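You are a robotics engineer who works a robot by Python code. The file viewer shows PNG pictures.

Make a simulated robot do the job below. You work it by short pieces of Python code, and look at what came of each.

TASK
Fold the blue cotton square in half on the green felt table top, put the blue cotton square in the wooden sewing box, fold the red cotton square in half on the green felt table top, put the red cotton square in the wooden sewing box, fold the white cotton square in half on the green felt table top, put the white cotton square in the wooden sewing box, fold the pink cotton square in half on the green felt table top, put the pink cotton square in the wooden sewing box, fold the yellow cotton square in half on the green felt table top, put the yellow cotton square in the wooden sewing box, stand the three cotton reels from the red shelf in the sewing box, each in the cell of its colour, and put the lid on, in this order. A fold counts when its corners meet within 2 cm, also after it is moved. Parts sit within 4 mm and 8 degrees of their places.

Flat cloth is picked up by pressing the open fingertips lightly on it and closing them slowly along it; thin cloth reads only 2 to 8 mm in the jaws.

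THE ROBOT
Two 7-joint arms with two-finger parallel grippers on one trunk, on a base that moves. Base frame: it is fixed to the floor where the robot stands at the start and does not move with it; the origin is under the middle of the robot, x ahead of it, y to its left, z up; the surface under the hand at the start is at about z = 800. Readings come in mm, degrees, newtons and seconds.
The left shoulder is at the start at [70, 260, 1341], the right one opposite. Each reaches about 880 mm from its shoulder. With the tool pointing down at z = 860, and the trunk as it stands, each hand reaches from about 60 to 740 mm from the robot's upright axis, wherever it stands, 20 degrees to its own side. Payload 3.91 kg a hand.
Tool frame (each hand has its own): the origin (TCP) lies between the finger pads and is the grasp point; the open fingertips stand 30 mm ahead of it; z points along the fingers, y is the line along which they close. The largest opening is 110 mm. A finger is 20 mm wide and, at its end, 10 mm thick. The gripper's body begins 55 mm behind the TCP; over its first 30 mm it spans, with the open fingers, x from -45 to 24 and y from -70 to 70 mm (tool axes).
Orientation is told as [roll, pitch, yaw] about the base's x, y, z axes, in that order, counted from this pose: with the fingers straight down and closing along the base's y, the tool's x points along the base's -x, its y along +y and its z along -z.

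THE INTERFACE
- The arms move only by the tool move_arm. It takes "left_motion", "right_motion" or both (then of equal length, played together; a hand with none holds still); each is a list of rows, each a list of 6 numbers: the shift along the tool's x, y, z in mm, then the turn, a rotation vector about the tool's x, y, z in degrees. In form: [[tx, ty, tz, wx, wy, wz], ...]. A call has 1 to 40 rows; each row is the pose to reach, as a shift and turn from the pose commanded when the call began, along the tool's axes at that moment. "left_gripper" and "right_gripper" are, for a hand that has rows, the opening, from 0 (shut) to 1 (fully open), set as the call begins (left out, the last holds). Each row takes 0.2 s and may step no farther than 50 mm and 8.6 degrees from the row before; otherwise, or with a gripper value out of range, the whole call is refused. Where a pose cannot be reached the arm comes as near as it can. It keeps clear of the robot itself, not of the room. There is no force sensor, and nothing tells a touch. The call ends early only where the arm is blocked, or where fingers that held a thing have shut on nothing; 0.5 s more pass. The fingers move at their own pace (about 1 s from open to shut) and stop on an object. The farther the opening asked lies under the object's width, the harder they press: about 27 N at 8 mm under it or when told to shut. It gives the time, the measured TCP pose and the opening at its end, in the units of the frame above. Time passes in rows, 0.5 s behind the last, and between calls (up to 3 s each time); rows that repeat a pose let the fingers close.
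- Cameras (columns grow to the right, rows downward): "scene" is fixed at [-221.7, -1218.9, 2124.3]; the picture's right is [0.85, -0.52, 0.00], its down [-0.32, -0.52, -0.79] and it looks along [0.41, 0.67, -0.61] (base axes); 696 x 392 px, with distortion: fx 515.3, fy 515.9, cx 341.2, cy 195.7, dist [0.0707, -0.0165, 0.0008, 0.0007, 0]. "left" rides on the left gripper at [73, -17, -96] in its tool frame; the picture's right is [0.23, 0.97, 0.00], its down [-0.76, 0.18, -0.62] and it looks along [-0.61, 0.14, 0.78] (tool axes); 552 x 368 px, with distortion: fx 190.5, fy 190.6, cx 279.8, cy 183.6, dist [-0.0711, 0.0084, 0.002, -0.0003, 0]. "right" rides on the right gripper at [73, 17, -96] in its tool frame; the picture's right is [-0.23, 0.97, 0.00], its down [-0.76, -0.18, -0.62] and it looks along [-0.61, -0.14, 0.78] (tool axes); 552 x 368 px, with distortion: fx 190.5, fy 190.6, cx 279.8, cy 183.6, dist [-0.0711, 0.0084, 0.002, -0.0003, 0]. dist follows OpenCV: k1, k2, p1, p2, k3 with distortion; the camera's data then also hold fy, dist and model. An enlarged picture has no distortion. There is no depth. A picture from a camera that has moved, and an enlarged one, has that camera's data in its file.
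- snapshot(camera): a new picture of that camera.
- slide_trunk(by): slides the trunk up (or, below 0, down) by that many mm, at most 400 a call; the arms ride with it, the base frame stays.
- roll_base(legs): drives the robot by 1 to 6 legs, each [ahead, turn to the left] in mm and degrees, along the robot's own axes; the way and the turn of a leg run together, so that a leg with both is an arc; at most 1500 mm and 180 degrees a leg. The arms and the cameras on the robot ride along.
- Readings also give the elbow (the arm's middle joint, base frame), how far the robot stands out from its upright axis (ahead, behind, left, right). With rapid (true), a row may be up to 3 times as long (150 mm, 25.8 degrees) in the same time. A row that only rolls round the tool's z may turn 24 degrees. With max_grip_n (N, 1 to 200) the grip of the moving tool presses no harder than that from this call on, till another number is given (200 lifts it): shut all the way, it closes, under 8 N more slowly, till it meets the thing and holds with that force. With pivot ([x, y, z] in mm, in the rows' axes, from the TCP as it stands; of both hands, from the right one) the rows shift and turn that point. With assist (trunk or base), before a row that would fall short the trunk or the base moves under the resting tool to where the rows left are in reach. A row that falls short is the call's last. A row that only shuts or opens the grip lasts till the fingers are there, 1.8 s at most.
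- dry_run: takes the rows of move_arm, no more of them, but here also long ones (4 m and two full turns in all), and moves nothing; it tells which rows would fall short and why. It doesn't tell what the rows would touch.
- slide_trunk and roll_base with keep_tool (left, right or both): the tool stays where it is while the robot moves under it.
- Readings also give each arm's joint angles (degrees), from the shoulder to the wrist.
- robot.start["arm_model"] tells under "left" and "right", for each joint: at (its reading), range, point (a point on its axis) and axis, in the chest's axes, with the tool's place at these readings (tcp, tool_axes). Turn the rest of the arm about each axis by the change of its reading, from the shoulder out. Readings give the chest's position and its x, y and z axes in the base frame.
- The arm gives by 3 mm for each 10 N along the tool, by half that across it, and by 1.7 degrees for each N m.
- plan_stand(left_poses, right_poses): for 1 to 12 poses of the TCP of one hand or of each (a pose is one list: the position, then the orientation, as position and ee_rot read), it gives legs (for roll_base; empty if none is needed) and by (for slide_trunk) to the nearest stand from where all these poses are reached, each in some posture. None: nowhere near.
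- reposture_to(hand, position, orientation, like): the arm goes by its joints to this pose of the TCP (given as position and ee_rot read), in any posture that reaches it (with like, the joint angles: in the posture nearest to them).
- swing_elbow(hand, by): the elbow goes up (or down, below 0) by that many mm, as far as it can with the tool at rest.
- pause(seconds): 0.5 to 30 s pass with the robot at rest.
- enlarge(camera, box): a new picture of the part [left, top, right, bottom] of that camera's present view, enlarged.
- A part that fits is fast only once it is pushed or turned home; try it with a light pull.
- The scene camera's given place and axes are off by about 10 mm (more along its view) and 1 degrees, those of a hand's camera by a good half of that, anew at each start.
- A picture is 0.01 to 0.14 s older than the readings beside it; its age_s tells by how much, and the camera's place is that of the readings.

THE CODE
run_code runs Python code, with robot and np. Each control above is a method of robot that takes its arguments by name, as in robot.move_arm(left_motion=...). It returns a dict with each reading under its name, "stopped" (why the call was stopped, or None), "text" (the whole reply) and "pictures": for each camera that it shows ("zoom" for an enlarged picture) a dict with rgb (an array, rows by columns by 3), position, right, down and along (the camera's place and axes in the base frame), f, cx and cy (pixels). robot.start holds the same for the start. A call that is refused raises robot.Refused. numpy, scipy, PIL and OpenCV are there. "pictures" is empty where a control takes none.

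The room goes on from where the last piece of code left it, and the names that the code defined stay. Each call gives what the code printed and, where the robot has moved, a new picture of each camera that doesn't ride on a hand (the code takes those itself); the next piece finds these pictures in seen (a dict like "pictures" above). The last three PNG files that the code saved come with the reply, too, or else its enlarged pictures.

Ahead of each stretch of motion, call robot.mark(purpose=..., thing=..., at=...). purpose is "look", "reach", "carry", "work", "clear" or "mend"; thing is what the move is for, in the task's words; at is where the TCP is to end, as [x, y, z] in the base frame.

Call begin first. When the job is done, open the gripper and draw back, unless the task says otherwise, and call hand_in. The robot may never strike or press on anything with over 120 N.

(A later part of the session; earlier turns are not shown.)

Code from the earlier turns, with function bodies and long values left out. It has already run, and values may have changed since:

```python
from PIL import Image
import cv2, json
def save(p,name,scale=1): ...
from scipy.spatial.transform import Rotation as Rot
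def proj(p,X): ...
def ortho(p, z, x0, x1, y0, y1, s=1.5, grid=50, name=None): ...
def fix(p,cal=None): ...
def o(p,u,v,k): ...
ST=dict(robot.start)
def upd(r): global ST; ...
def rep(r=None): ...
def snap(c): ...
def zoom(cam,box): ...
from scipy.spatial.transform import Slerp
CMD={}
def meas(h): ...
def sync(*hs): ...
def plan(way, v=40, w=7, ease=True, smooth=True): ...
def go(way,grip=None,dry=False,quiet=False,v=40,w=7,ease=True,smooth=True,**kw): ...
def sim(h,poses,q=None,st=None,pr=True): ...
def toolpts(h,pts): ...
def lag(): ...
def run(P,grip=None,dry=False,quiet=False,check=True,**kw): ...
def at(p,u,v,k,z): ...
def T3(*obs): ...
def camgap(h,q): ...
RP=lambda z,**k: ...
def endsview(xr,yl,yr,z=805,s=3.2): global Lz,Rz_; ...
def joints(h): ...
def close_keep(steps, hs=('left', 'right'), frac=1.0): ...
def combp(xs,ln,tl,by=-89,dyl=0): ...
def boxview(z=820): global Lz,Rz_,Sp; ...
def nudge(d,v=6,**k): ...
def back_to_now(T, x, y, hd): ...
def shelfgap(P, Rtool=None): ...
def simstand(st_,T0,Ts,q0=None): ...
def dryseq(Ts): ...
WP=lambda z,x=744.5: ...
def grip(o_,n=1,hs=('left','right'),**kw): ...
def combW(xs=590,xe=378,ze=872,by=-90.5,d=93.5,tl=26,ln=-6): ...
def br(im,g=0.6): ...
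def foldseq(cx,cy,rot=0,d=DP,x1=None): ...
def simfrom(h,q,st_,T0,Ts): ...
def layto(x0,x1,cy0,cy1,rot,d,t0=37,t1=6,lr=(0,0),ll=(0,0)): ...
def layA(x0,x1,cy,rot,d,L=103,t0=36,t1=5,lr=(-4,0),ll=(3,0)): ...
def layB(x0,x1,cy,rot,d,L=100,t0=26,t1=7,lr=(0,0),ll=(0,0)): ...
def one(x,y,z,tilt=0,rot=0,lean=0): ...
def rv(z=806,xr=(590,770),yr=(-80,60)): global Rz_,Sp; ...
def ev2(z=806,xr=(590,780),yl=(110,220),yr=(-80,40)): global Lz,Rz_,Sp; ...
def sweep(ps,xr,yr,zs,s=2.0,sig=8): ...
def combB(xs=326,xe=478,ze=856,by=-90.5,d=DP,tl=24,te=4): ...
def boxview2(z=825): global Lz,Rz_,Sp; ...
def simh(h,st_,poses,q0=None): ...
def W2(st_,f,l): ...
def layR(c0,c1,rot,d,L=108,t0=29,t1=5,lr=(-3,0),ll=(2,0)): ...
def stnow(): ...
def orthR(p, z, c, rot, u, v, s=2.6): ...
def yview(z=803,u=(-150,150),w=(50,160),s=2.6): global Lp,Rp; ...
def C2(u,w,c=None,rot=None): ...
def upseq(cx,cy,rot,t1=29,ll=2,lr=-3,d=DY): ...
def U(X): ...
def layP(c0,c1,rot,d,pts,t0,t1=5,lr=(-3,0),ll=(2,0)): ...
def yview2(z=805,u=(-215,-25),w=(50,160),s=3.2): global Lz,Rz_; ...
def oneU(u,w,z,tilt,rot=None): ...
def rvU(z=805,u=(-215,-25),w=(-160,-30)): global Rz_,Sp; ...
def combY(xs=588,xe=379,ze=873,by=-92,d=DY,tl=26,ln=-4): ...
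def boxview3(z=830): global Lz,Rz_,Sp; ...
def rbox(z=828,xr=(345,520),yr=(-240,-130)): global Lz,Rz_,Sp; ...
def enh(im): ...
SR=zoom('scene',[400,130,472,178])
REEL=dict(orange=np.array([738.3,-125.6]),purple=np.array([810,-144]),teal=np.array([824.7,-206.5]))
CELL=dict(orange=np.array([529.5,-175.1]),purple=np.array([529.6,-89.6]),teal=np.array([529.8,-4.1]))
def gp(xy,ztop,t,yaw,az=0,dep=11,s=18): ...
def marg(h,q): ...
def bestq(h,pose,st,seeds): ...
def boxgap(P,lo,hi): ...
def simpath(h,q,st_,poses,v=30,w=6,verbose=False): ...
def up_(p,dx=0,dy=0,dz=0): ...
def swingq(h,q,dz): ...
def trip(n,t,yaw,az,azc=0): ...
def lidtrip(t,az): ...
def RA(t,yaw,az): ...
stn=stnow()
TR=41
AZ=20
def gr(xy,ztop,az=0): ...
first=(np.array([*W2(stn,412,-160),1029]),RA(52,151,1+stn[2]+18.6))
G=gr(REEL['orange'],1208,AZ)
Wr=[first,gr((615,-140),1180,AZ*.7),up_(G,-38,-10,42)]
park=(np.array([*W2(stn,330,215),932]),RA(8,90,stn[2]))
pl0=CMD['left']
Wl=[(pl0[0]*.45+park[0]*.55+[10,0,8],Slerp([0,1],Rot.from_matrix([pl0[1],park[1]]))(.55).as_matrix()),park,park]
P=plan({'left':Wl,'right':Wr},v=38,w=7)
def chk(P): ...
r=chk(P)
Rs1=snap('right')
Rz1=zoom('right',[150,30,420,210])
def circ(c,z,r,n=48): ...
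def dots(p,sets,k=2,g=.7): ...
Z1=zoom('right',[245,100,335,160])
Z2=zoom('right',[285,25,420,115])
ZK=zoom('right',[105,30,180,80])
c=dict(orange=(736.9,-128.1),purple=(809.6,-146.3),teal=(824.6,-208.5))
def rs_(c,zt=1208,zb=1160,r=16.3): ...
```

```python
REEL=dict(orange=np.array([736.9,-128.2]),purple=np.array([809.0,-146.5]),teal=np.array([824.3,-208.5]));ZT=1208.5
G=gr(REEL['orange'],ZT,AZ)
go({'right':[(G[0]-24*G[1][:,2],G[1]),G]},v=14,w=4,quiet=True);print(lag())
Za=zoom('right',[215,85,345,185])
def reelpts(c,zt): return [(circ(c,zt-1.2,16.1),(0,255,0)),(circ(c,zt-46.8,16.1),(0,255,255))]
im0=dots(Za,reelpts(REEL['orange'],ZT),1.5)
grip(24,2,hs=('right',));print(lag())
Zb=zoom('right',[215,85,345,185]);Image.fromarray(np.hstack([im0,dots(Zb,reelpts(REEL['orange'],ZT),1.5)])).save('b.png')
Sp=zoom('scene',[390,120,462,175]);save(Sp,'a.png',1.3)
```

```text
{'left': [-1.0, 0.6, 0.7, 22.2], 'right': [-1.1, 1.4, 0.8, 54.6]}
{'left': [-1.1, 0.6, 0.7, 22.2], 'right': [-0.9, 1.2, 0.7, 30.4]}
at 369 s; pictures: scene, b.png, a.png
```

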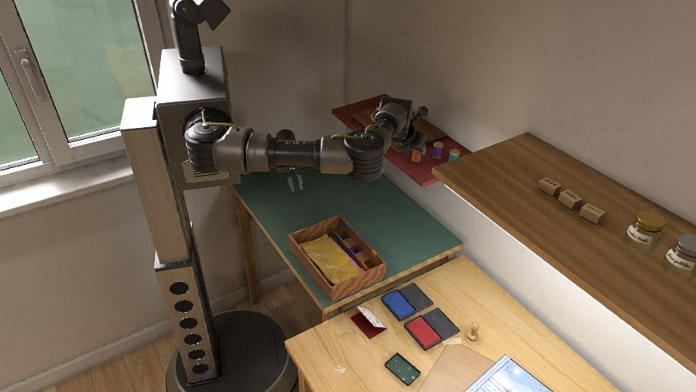

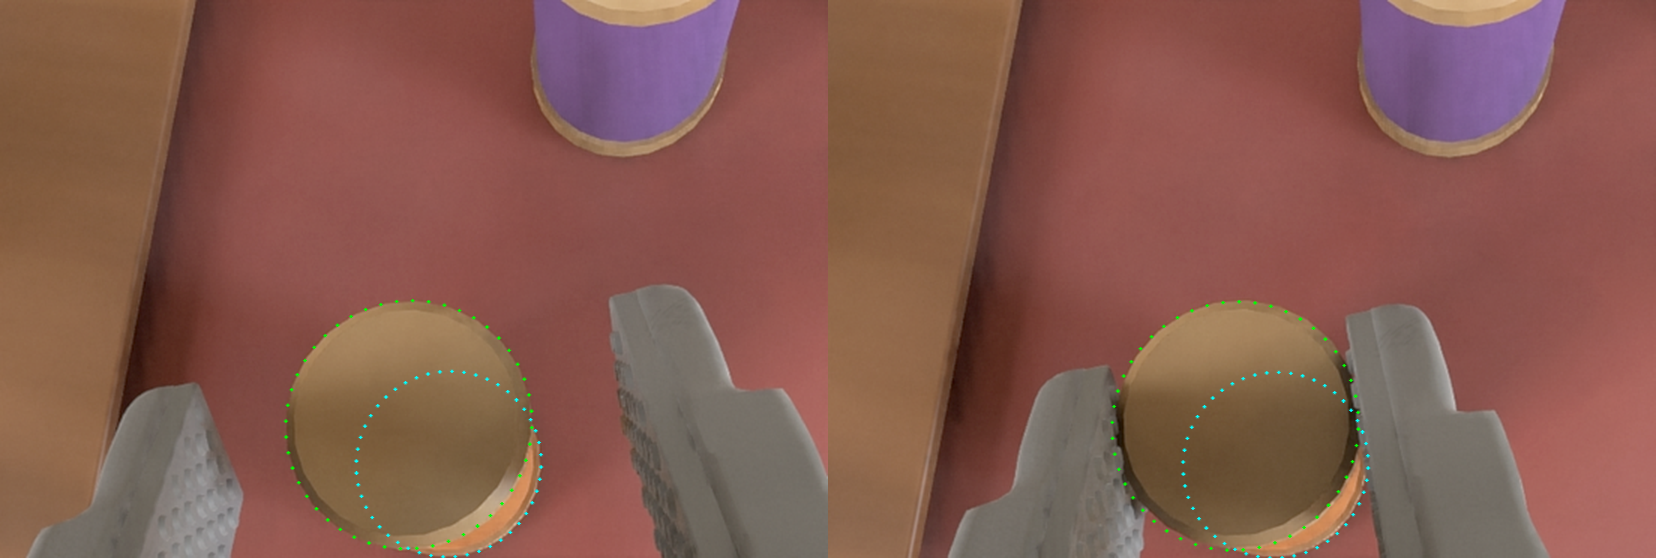

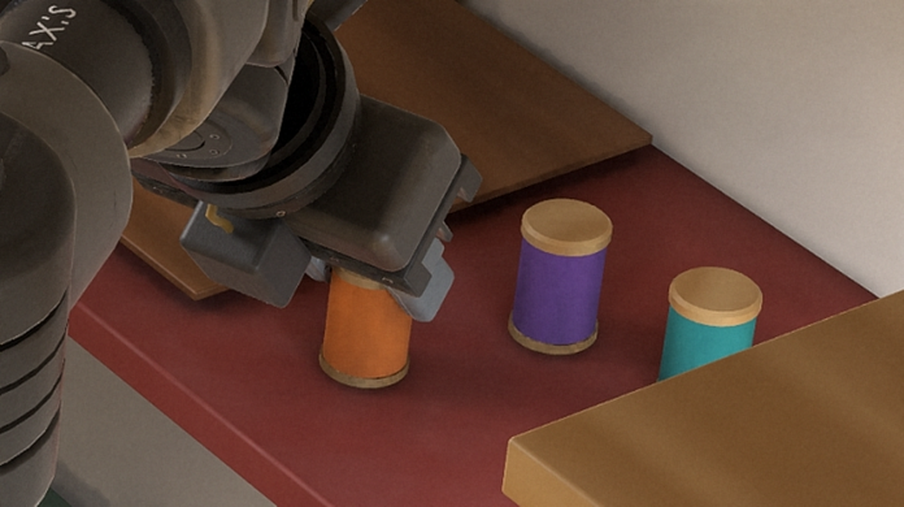

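```python
def inhand(Xtop):
    p,R=meas('right');return R.T@(np.array(Xtop)-p),R.T@np.array([0,0,1.])
def held(xy,ztop,az):
    R=RA(TR,180,az);return (np.array([xy[0],xy[1],ztop])-R@OFF,R)
def carry(n):
    c=CELL[n];r_=REEL[n];ym=r_[1]*.7+c[1]*.3
    W=[held(r_+[-3,0],ZT+24,AZ),held((645,ym),ZT+22,AZ*.75),held((580,(ym+c[1])/2),1080,AZ*.3),held((528,c[1]),935,0),held((526,c[1]),892,0)]
    return plan({'right':W},v=36,w=6)
OFF,AX=inhand([737,-128.7,ZT]);print(OFF,AX)
robot.mark(purpose='carry',thing='orange cotton reel',at=[float(v) for v in held(CELL['orange'],855.5,0)[0].round(0)])
P=carry('orange');r=chk(P)
if 'every row' in r['text']:
    run(P);print(lag())
    def cellpts(n,z=825):
        c=CELL[n];s=np.linspace(-18.6,18.6,13);return np.array([[c[0]+a,c[1]+b,z] for a in s for b in s if max(abs(a),abs(b))>18.5])
    def reelnow():
        p,R=meas('right');top=p+R@OFF;ax=R@AX;return top,top-48*ax
    def placeview(n):
        global Zc,Sp
        top,bot=reelnow();print('top',top.round(1),'bottom',bot.round(1))
        Zc=zoom('right',[205,85,355,205]);a=dots(Zc,[(circ(top,top[2]-1.2,16.1),(0,255,0)),(circ(bot,bot[2]+1.2,16.1),(0,255,255)),(cellpts(n),(255,0,0))],1.7,.6)
        Image.fromarray(a).save('b.png');Sp=zoom('scene',[325,215,395,285]);Image.fromarray(dots(Sp,[(circ(bot,bot[2]+1.2,16.1,24),(0,255,255)),(cellpts(n),(255,0,0))],1.6,.8)).save('a.png')
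    placeview('orange')
```

```text
[ 4.4  2.  17.5] [ 0.7  0.  -0.8]
right marg [29, 27, 24, 22, 21, 23, 27, 29, 29, 30, 31, 34, 38, 41, 40] shelf 138 wood 114 ymax -341 q [  51.   36. -107.   99.    2.  -49.  -92.]
DRY: every row is in reach
!! t: 371.0
left_position: [467.6, 243.5, 932.9]
left_ee_rot: [-7.8, 0.2, 71.0]
left_opening: 22.2
left_joint angles: [-6.2, 19.3, -35.5, 122.7, 36.0, -102.1, 93.7]
left_elbow: [256.0, 479.0, 1061.0]
right_position: [583.5, -153.1, 1157.6]
right_ee_rot: [0.0, 41.0, -170.9]
right_opening: 22.6
right_joint angles: [82.7, 34.3, -91.4, 115.6, -57.6, -38.7, -49.0]
right_elbow: [318.0, -403.0, 1382.0]
right joints allow a turn about the tool's z of: [230.0, -130.0]
trunk travel left (down, up): [-934.0, 6.0]
robot x, y, heading: [85.0, 146.0, -18.9]
stands out: [600.0, 280.0, 440.0, 510.0]
chest position: [85.0, 147.6, 1424.2]
chest axes: [[0.9472, -0.3206, -0.0002], [0.3206, 0.9472, 0.0007], [0.0, -0.0007, 1.0]]
stopped in row 7 (right hand): the held thing left the tool; the commanded pose is now the measured one
Traceback (most recent call last):
  File "code194", line 13, in <module>
    run(P);print(lag())
    ~~~^^^
  File "code25", line 14, in run
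    print('!!',r['text']);sync(*P);raise RuntimeError('move ended early')
                                   ^^^^^^^^^^^^^^^^^^^^^^^^^^^^^^^^^^^^^^
RuntimeError: move ended early
at 371 s; pictures: scene
```

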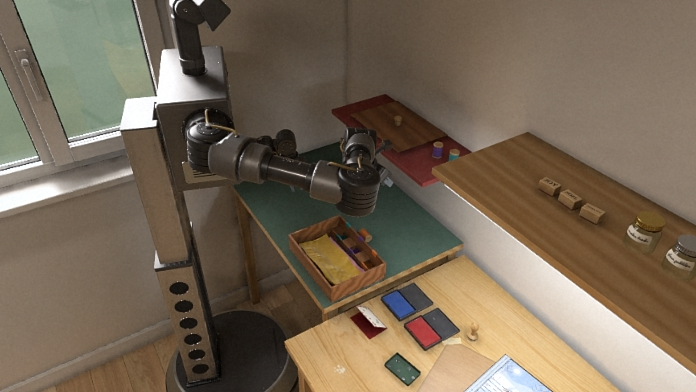

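```python
print([ (p+R@OFF).round(0).tolist() for p,R in P['right'][:8]])
Sp=zoom('scene',[320,205,410,275]);save(Sp,'a.png',1.5)
Rp=snap('right');Lp=snap('left');Image.fromarray(np.hstack([br(Lp['rgb'],.7),br(Rp['rgb'],.7)])).resize((1656,552),Image.LANCZOS).save('b.png')
S2=zoom('scene',[380,110,480,195]);save(S2,'o.png',1.2)
```

```text
[[735.0, -128.0, 1230.0], [713.0, -131.0, 1232.0], [669.0, -138.0, 1231.0], [640.0, -143.0, 1229.0], [623.0, -147.0, 1211.0], [609.0, -151.0, 1177.0], [597.0, -154.0, 1136.0], [586.0, -157.0, 1096.0]]
at 372 s; pictures: a.png, b.png, o.png
```

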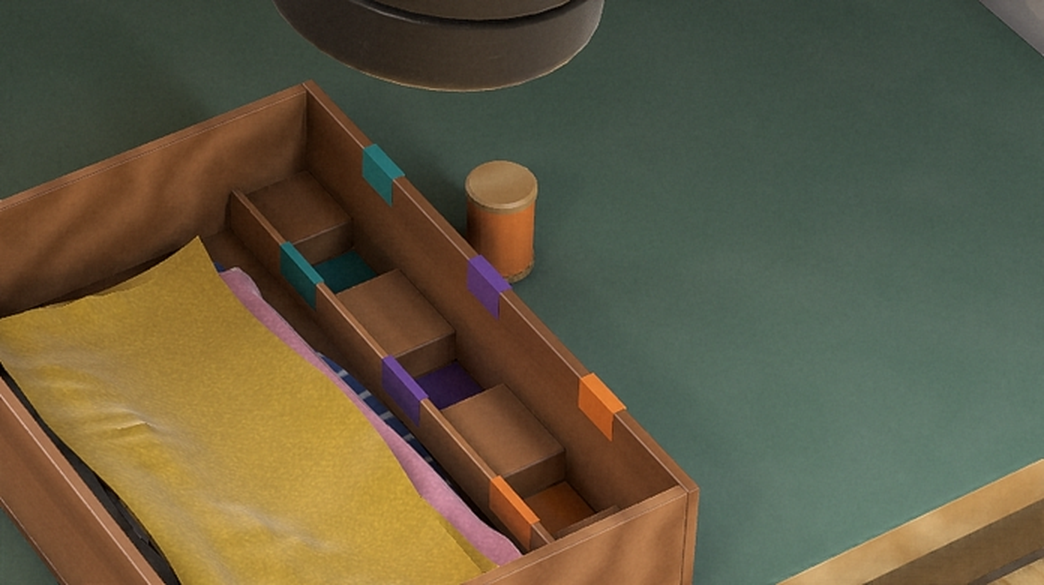

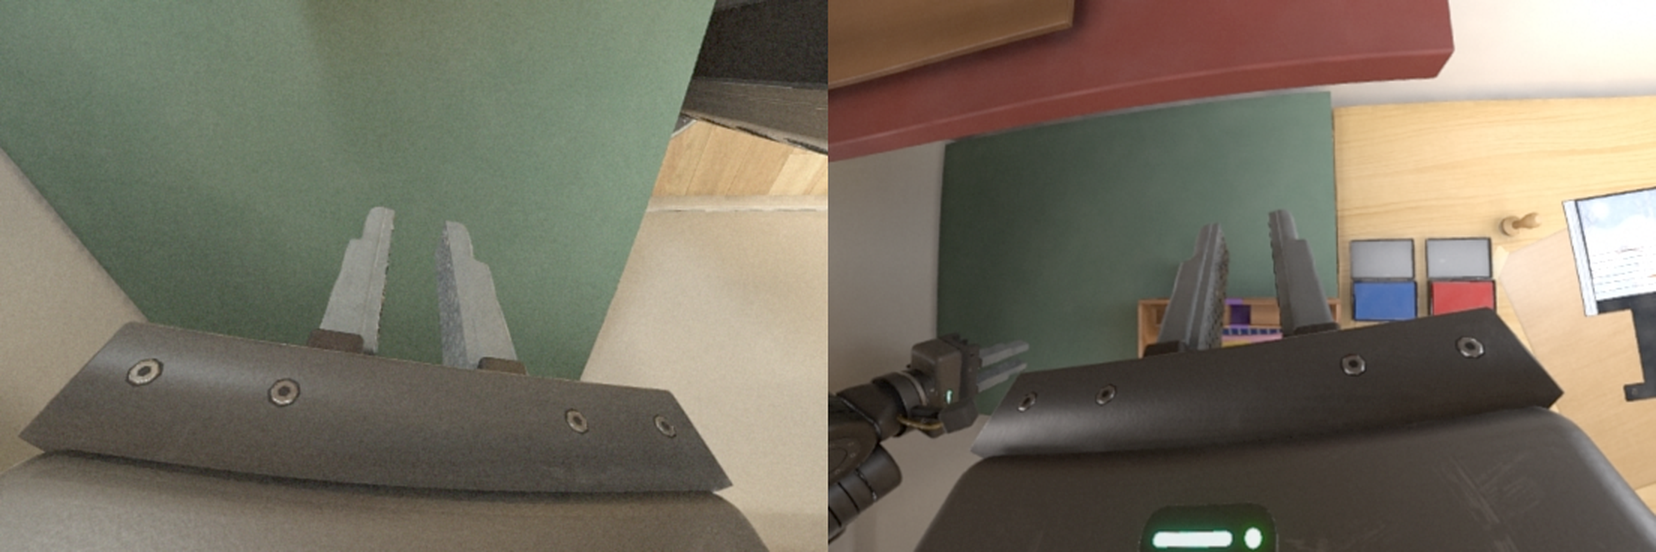

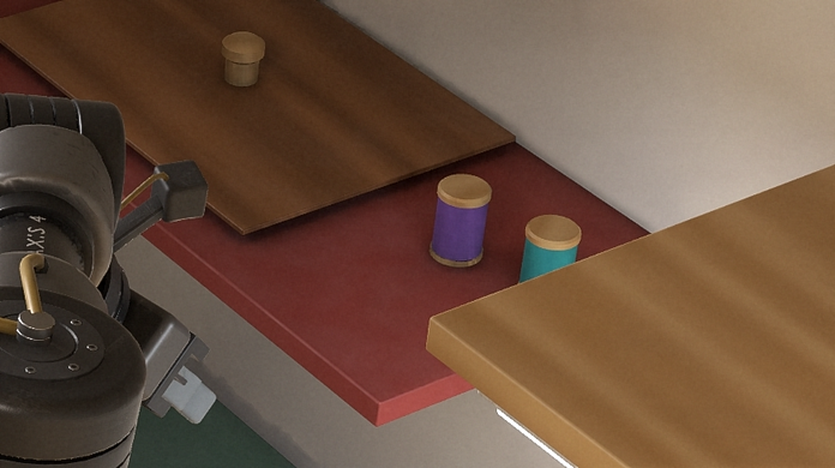

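```python
import linecache
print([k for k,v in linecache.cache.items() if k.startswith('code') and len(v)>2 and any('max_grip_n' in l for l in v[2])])
print('reel',at(Sp,501,183,1.5,848.7).round(1))
Zl=zoom('right',[35,205,155,305]);p,R=meas('left')
bx=np.array([[a,b,c] for a in (-45,24) for b in np.linspace(-70,70,15) for c in (-55,-85)]+[[a,b,c] for a in np.linspace(-45,24,8) for b in (-70,70) for c in (-55,-85)])
Image.fromarray(dots(Zl,[(toolpts('left',bx),(0,255,0))],2,.55)).save('b.png')
S3=zoom('scene',[345,130,405,200]);Image.fromarray(dots(S3,[(toolpts('right',bx),(0,255,0))],2,.6)).save('a.png')
S4=zoom('scene',[265,125,325,200]);Image.fromarray(dots(S4,[(toolpts('left',bx),(0,255,0))],2,.6)).save('o.png')
```

```text
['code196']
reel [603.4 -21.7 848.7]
at 372 s; pictures: b.png, a.png, o.png
```

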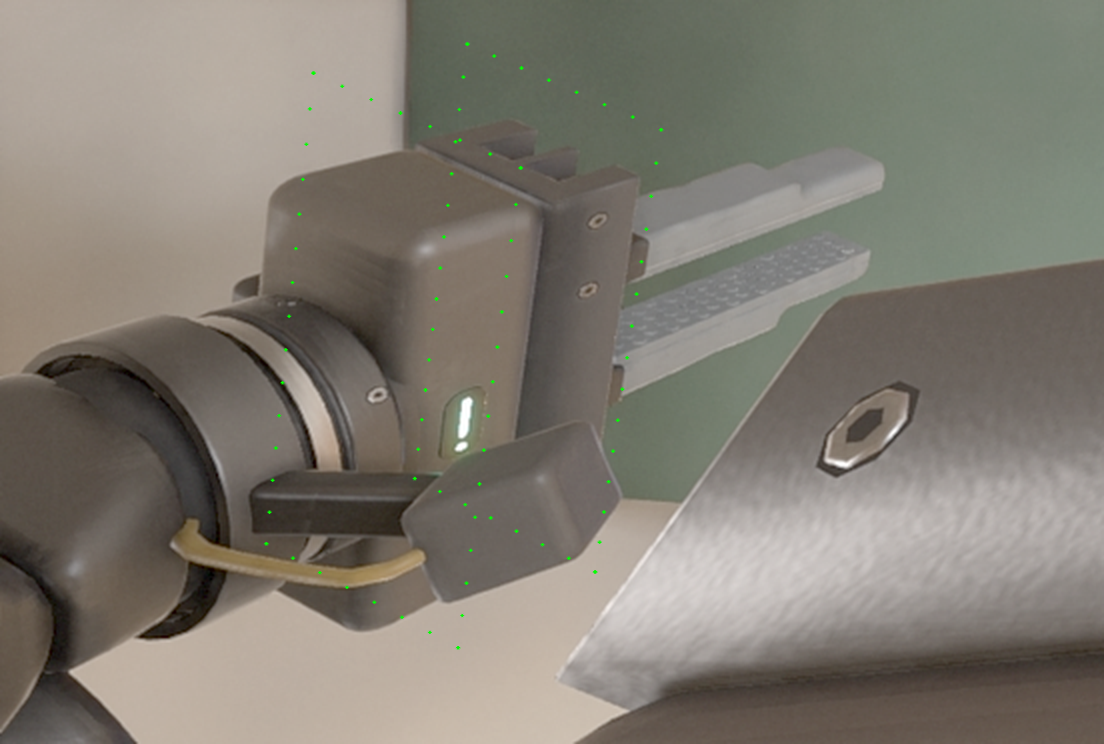

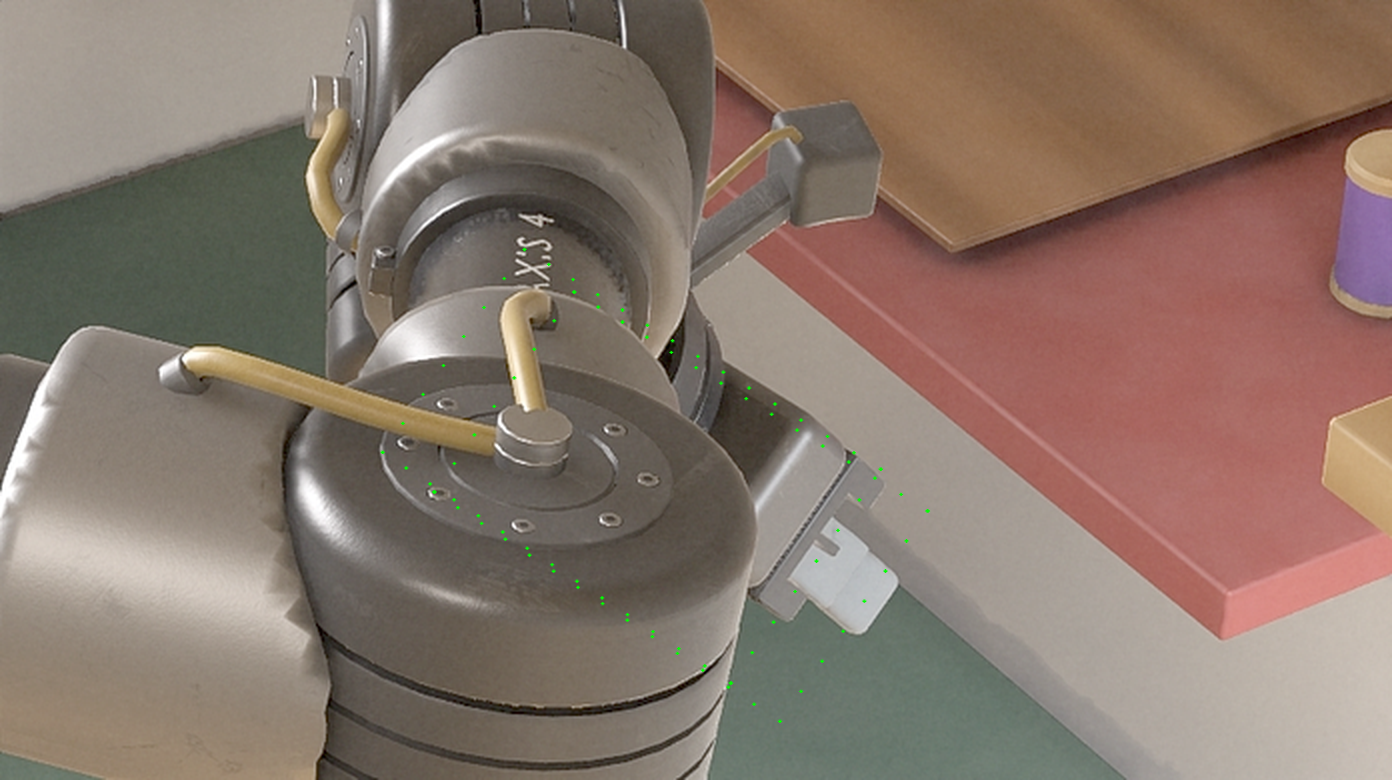

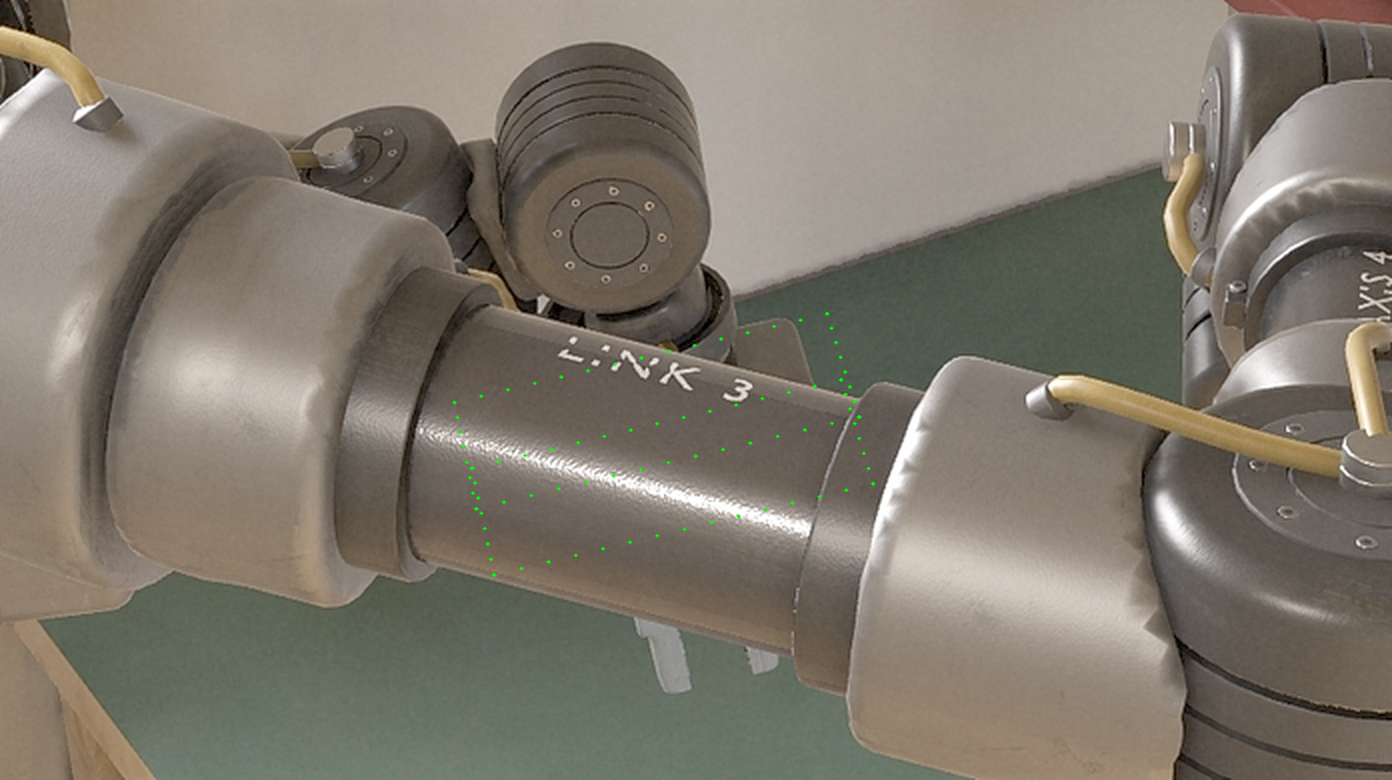

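```python
sync('right')
robot.mark(purpose='mend',thing='orange cotton reel',at=[596,-22,852])
def gr2(xy,ztop,t,az=0):
    e=12.5;dep=28.3-e*np.cos(np.radians(t))-10*np.sin(np.radians(t));return gp(xy,ztop,t,180,az,dep,30-e)
G=gr2((603.4,-21.7),848.7,26)
P=plan({'right':[(G[0]+[-22,-45,170],RA(33,180,3)),(G[0]-52*G[1][:,2],G[1])]},v=36,w=6);r=chk(P)
print(simpath('right',sim('right',P['right'],pr=False)[-1][0],stn,[G,up_(G,0,0,85),up_(gr2(CELL['orange'],855.5,26),0,0,75),gr2(CELL['orange'],855.5,26)],verbose=True)[0][0])
if 'every row' in r['text']:
    run(P,grip={'right':54})
    Za=zoom('right',[205,65,355,185]);Image.fromarray(dots(Za,reelpts((603.4,-21.7),848.7),1.7,.6)).save('b.png')
```

```text
right marg [25, 24, 24, 25, 26, 25, 22, 20, 18, 17] shelf 126 wood 135 ymax -238 q [  60.    7. -104.   79.  -44.  -44.  -51.]
DRY: every row is in reach
   [596. -22. 852.] [  57.    2. -108.   64.  -35.  -37.  -59.] m 12 shelf 125 wood 195 elb [ 371. -208. 1212.]
   [596. -22. 937.] [  64.    6. -100.   79.  -51.  -43.  -48.] m 14 shelf 106 wood 169 elb [ 386. -238. 1251.]
   [ 522. -175.  934.] [  65.   31. -105.   98.  -40.  -42.  -58.] m 20 shelf 118 wood 161 elb [ 302. -379. 1271.]
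   [ 522. -175.  859.] [  58.   27. -109.   86.  -26.  -39.  -69.] m 37 shelf 190 wood 182 elb [ 296. -356. 1229.]
12.438794125123673
t 374.5 stopped None base [84.9, 146.0, -18.9] chest [85.1, 148.5, 1424.2]
  left [467.8, 244.0, 932.7] [-7.9, 0.2, 71.0] open 22.2 q [  -6.   19.  -36.  123.   36. -102.   94.] elb [256.0, 479.0, 1061.0]
  right [573.2, -20.9, 898.6] [0.1, 25.7, -179.9] open 53.8 q [  60.    6. -104.   78.  -45.  -44.  -51.] elb [373.0, -236.0, 1231.0]
at 374 s; pictures: scene, b.png
```

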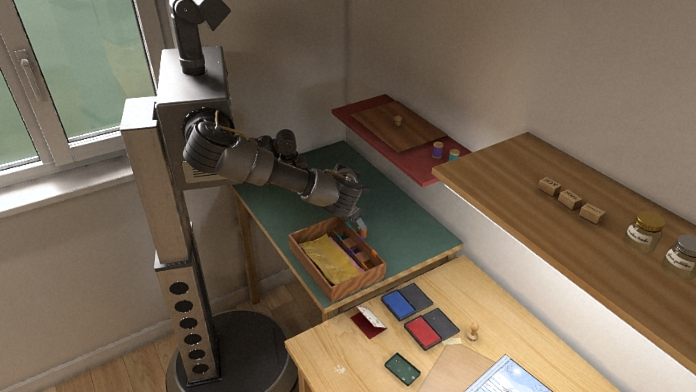

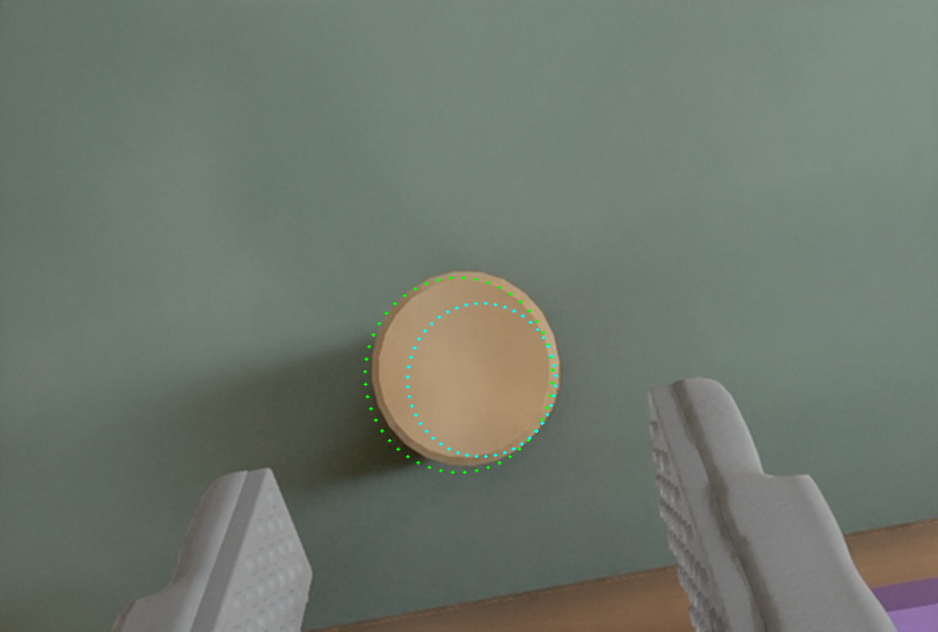

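```python
c=at(Za,466,368.5,1.7,847.5)[:2];print(c)
G=gr2(c,848.7,26)
go({'right':[G]},v=14,w=4,quiet=True);print(lag())
grip(0,2,hs=('right',));print(lag())
def topfit(p,guess,ztop):
    # fit the top flange's outline on the plane z = ztop-1.2
    s=10;im=ortho(fix(p),ztop-1.2,guess[0]-22,guess[0]+22,guess[1]-22,guess[1]+22,s,0);return im
Zb=zoom('right',[205,85,355,205]);im0=dots(Zb,reelpts(c,848.7),1.5,.6)
OFF,AX=inhand([*c,848.7]);print(OFF,AX)
go({'right':[up_(G,0,0,30)]},v=10,w=4,quiet=True);print(lag())
def reelnow():
    p,R=meas('right');top=p+R@OFF;ax=R@AX;return top,top-48*ax
top,bot=reelnow();Zb=zoom('right',[205,85,355,205]);Image.fromarray(np.hstack([im0,dots(Zb,reelpts(top,top[2]),1.5,.6)])).save('b.png')
Sp=zoom('scene',[335,195,395,255]);Image.fromarray(dots(Sp,reelpts(top,top[2]),1.5,.7)).save('a.png')
```

```text
[604.4 -23.4]
{'left': [-1.0, 0.7, 0.7, 22.2], 'right': [0.2, 0.5, 0.3, 53.8]}
{'left': [-1.1, 0.7, 0.6, 22.2], 'right': [0.5, 0.7, 0.1, 30.4]}
[5.1 0.7 5.9] [ 0.4 -0.  -0.9]
{'left': [-1.0, 0.6, 0.6, 22.2], 'right': [0.6, 0.7, 0.9, 30.4]}
at 379 s; pictures: scene, b.png, a.png
```

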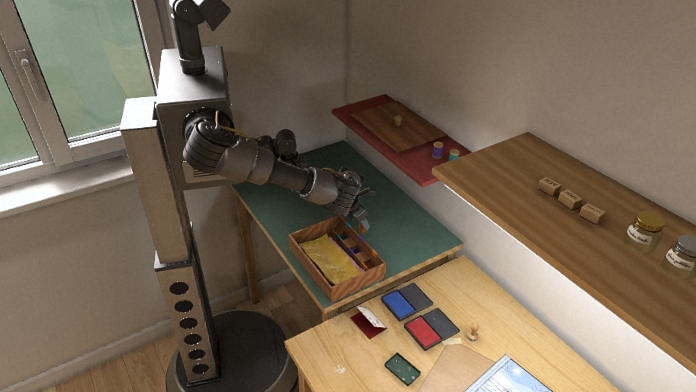

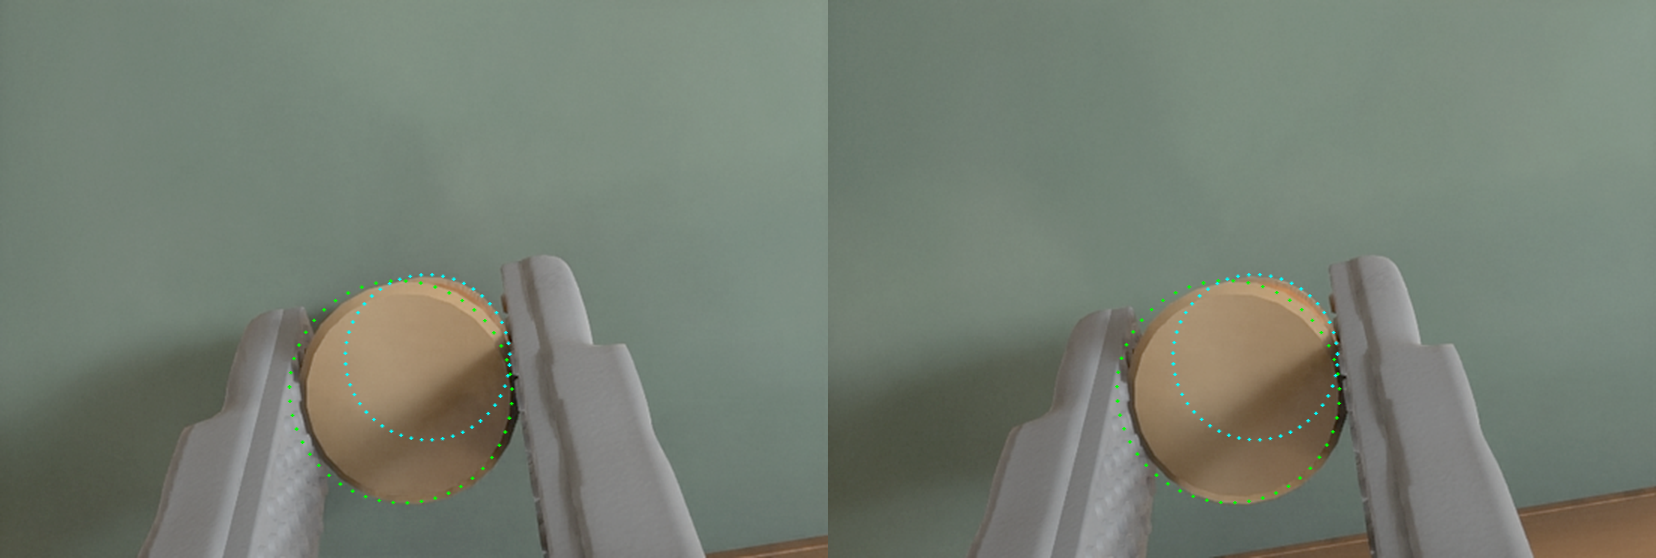

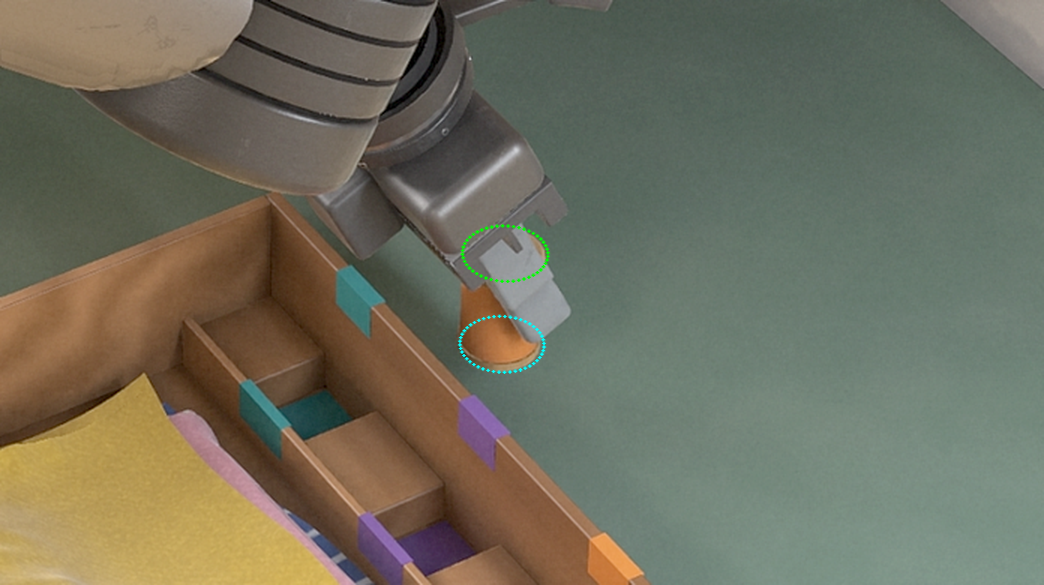

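```python
OFF=np.array([5.1,1.4,5.9]);TH=26
def held(xy,ztop,az=0):
    R=RA(TH,180,az);return (np.array([xy[0],xy[1],ztop])-R@OFF,R)
def cellpts(n,z=825):
    c=CELL[n];s=np.linspace(-18.6,18.6,13);return np.array([[c[0]+a,c[1]+b,z] for a in s for b in s if max(abs(a),abs(b))>18.5])
def placeview(n):
    global Zc,Sp
    top,bot=reelnow();print('top',top.round(1),'bottom',bot.round(1))
    Zc=zoom('right',[205,85,355,205]);a=dots(Zc,[(circ(top,top[2]-1.2,16.1),(0,255,0)),(circ(bot,bot[2]+1.2,16.1),(0,255,255)),(cellpts(n),(255,0,0))],1.7,.6)
    Image.fromarray(a).save('b.png');Sp=zoom('scene',[325,215,395,285]);Image.fromarray(dots(Sp,[(circ(bot,bot[2]+1.2,16.1,24),(0,255,255)),(cellpts(n),(255,0,0))],1.6,.8)).save('a.png')
    c=CELL[n];Image.fromarray(br(ortho(fix(Zc),825,c[0]-35,c[0]+35,c[1]-40,c[1]+40,9,5),.6)).save('o.png')
robot.mark(purpose='carry',thing='orange cotton reel',at=[float(v) for v in held(CELL['orange'],855.5)[0].round(0)])
c=CELL['orange']
P=plan({'right':[held((598,-32),935),held((545,-125),945),held((526,c[1]),925),held((526,c[1]),896)]},v=24,w=6);r=chk(P)
if 'every row' in r['text']:
    run(P);print(lag());placeview('orange')
```

```text
right marg [15, 16, 18, 20, 24, 28, 32, 36, 40, 41, 40, 40] shelf 109 wood 160 ymax -228 q [  61.   30. -106.   93.  -34.  -41.  -64.]
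DRY: every row is in reach
t 381.3 stopped None base [84.9, 146.0, -18.9] chest [84.9, 148.2, 1423.7]
  left [467.6, 243.9, 932.8] [-7.9, 0.2, 71.0] open 22.2 q [  -6.   19.  -36.  123.   36. -102.   94.] elb [256.0, 480.0, 1060.0]
  right [518.3, -173.3, 899.4] [0.0, 25.8, -179.9] open 30.4 q [  61.   30. -106.   94.  -34.  -41.  -64.] elb [296.0, -370.0, 1250.0]
{'left': [-1.2, 0.4, 0.8, 22.2], 'right': [-0.5, 0.4, 0.3, 30.4]}
top [ 525.5 -174.7  896.3] bottom [ 525.5 -174.7  848.3]
at 381 s; pictures: scene, b.png, a.png, o.png
```

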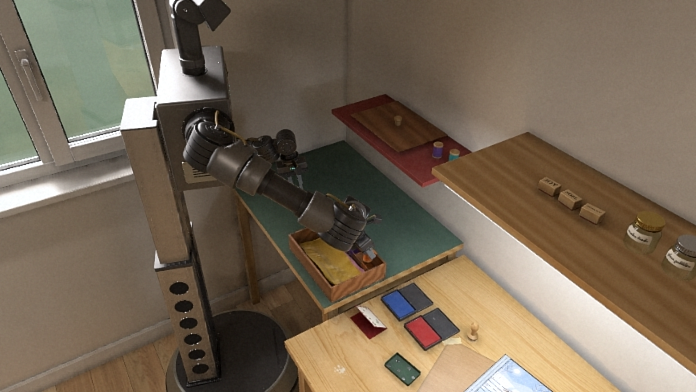

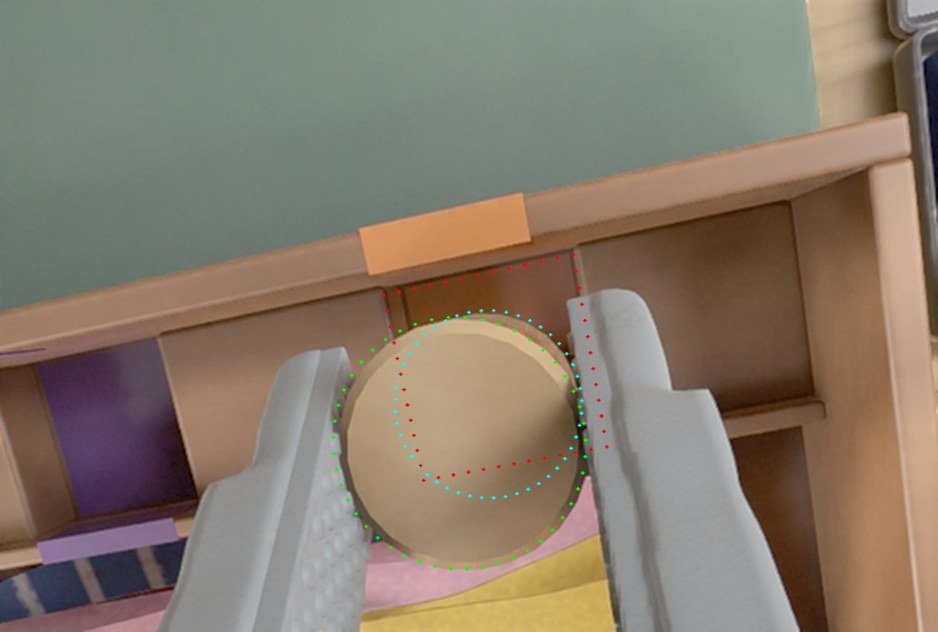

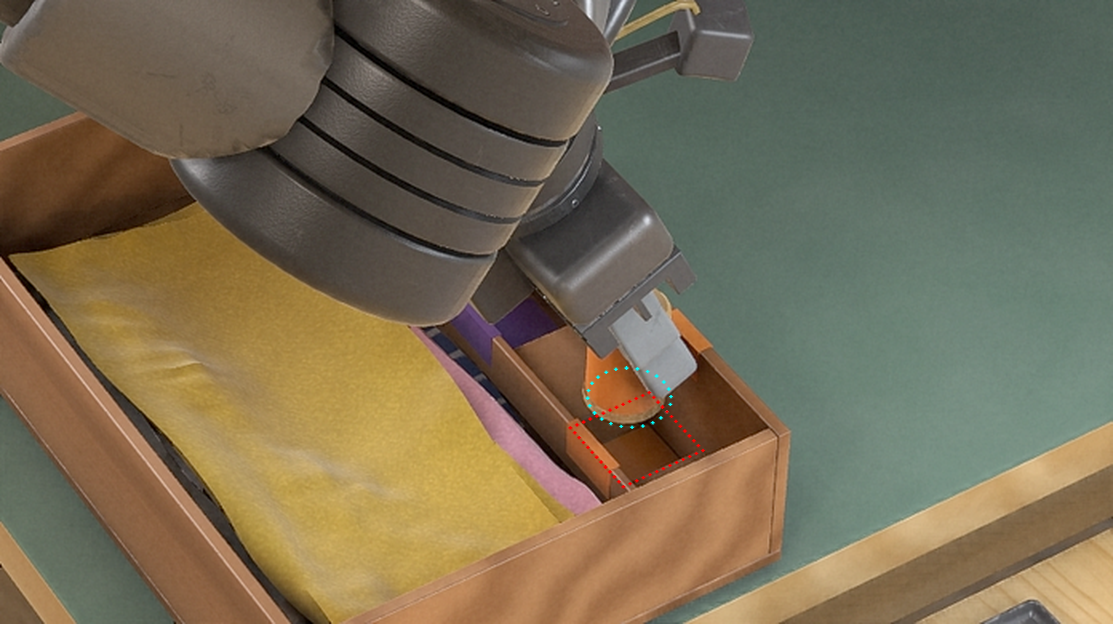

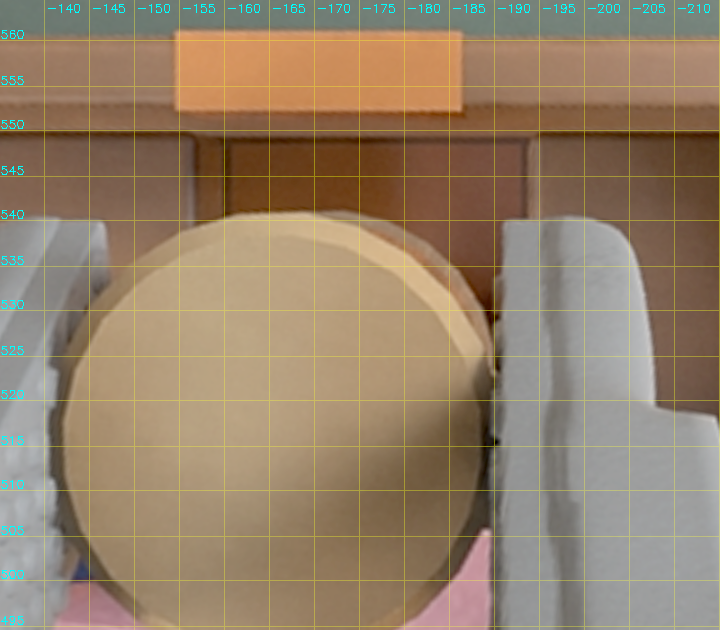

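```python
CELL['orange']=np.array([530.8,-175.2]);c=CELL['orange']+[0.3,-0.3]
go({'right':[held(c,884),held(c,868)]},v=9,w=4,quiet=True);l=lag()['right'];print(l);placeview('orange')
if abs(l[2])<1.5 and l[3]>29:
    go({'right':[held(c,854.6)]},v=6,w=4,quiet=True);print(lag()['right']);placeview('orange')
```

```text
[0.1, 0.8, -0.3, 30.4]
top [ 531.2 -174.7  867.7] bottom [ 531.2 -174.7  819.7]
[0.1, 0.6, 0.0, 30.4]
top [ 531.2 -174.9  854.6] bottom [ 531.2 -175.   806.6]
at 384 s; pictures: scene, b.png, a.png, o.png
```

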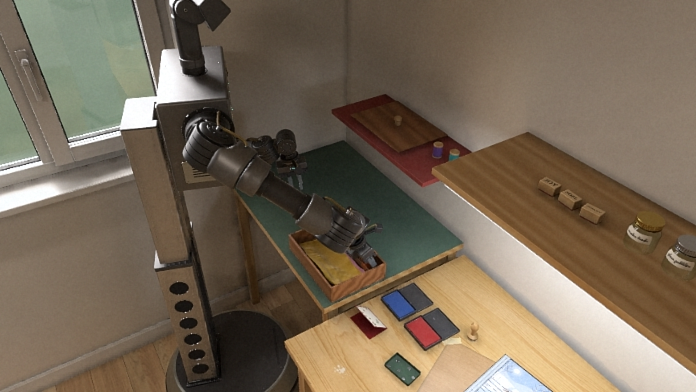

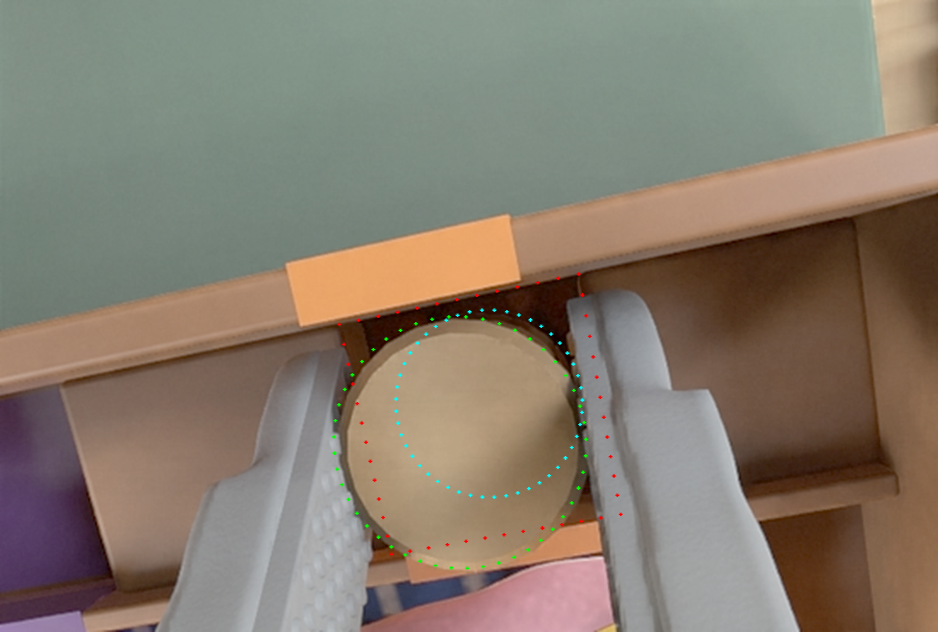

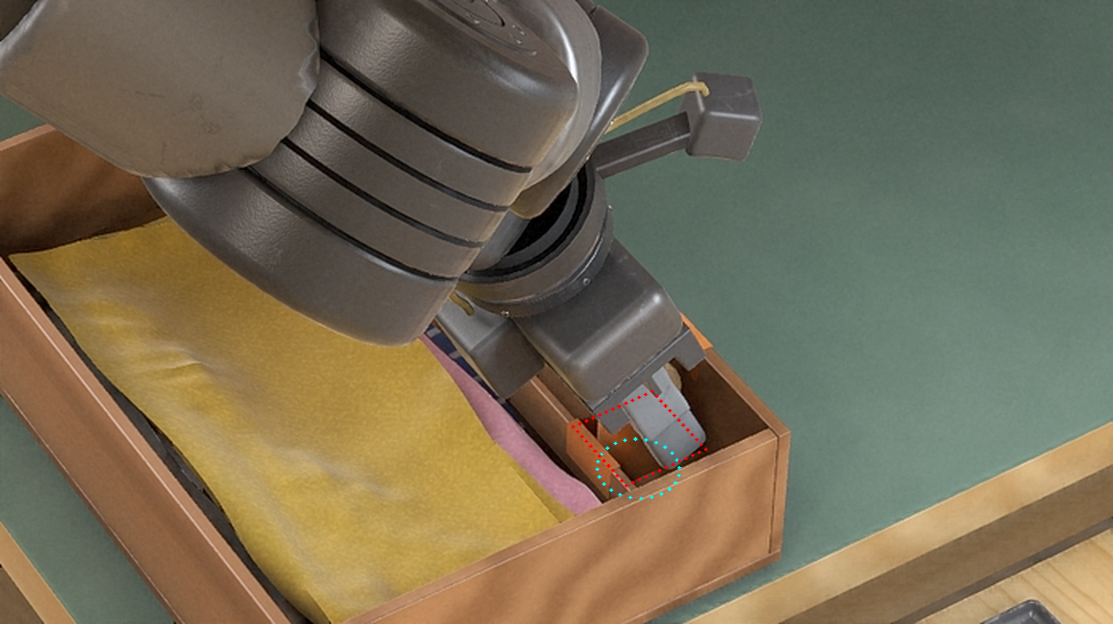

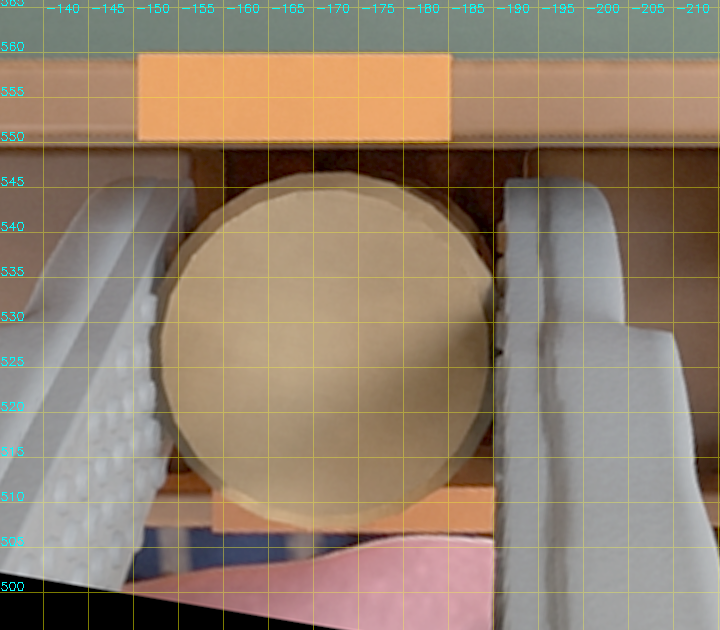

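```python
robot.mark(purpose='clear',thing='orange cotton reel',at=[510,-174,920])
grip(44,2,hs=('right',))
def toshelf(n,t,az,c):
    G=gr2(REEL[n],ZT,t,az);cur=CMD['right']
    return [(cur[0]+[-10,0,62],cur[1]),gr2((575,(c[1]+REEL[n][1])/2),1080,(t+TH)/2,az*.4),gr2((640,REEL[n][1]-10),1245,t,az*.8),(G[0]-52*G[1][:,2]+[0,0,6],G[1])],G
for t,az in ((41,20),(35,20),(32,24),(30,20)):
    W,G=toshelf('purple',t,az,CELL['orange']);print(t,az)
    back=[up_(G,0,0,30),gr2((640,-135),ZT+30,t,az*.75),gr2((580,-110),1080,t,az*.3),gr2(CELL['purple'],935,t),gr2(CELL['purple'],855,t),gr2(CELL['purple'],935,t)]
    G2=gr2(REEL['teal'],ZT,t,az);tl=[gr2((640,-200),1245,t,az*.8),G2,up_(G2,0,0,30),gr2((640,-150),ZT+30,t,az*.75),gr2((580,-70),1080,t,az*.3),gr2(CELL['teal'],935,t),gr2(CELL['teal'],855,t)]
    r=simpath('right',ST['right_joint angles'],stn,W+[G]+back+tl);print([int(x[0]) for x in r],int(min(x[1] for x in r)),int(min(x[2] for x in r)))
```

```text
41 20
[39, 30, 25, 26, 21, 21, 22, 23, 31, 23, 26, 27, 21, 21, 23, 23, 20, 14] 103 67
35 20
[39, 26, 19, 20, 16, 15, 16, 17, 26, 29, 31, 19, 12, 11, 7, 7, 13, 18] 113 78
32 24
[39, 25, 18, 19, 11, 11, 14, 14, 22, 29, 31, 16, 5, 5, -50, -50, 5, 20] 117 75
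30 20
[39, 23, 14, 16, 9, 8, 9, 10, 18, 29, 31, 11, 4, 4, 2, 2, 7, 19] 120 85
at 385 s; pictures: scene
```

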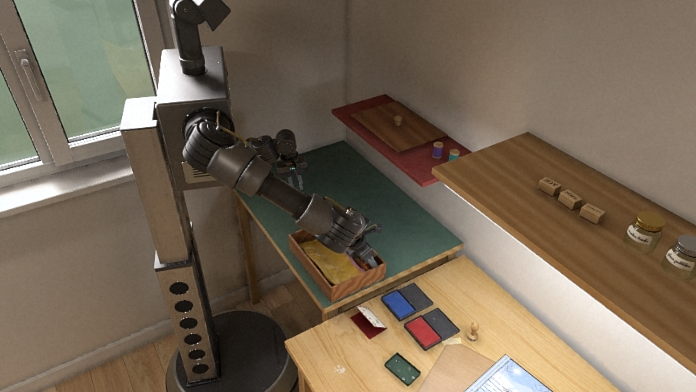

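```python
W,G=toshelf('purple',37,20,CELL['orange']);TH=37
robot.mark(purpose='reach',thing='purple cotton reel',at=[float(v) for v in G[0].round(0)])
P=plan({'right':W},v=36,w=6);r=chk(P);print([(p+30*R[:,2]).round(0).tolist() for p,R in P['right']])
if 'every row' in r['text']:
    run(P,grip={'right':48})
    Za=zoom('right',[205,45,385,185]);Image.fromarray(dots(Za,reelpts(REEL['purple'],ZT)+reelpts(REEL['teal'],ZT),1.7,.6)).save('b.png')
    Sp=zoom('scene',[325,215,395,285]);Image.fromarray(dots(Sp,reelpts(CELL['orange'],854.5)[:1],1.6,.8)).save('a.png')
```

```text
right marg [39, 41, 42, 38, 34, 30, 27, 25, 22, 20, 19, 20, 22, 23, 25, 27, 24] shelf 135 wood 123 ymax -299 q [ 96.  14. -92.  61. -56.  -1. -80.]
DRY: every row is in reach
[[532.0, -174.0, 850.0], [527.0, -174.0, 885.0], [530.0, -173.0, 919.0], [539.0, -170.0, 953.0], [552.0, -166.0, 987.0], [566.0, -163.0, 1020.0], [580.0, -160.0, 1053.0], [592.0, -159.0, 1090.0], [603.0, -157.0, 1132.0], [615.0, -156.0, 1173.0], [628.0, -155.0, 1205.0], [645.0, -154.0, 1222.0], [668.0, -154.0, 1227.0], [700.0, -154.0, 1230.0], [739.0, -154.0, 1233.0], [771.0, -154.0, 1234.0], [787.0, -155.0, 1234.0]]
t 388.6 stopped None base [84.9, 146.0, -18.9] chest [85.1, 148.8, 1424.3]
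  left [467.8, 244.3, 932.6] [-7.9, 0.2, 71.0] open 22.2 q [  -6.   19.  -36.  123.   36. -102.   94.] elb [256.0, 479.0, 1061.0]
  right [770.1, -159.7, 1258.6] [0.1, 36.7, -160.1] open 47.6 q [ 96.  14. -92.  61. -56.  -1. -80.] elb [401.0, -298.0, 1462.0]
at 389 s; pictures: scene, b.png, a.png
```

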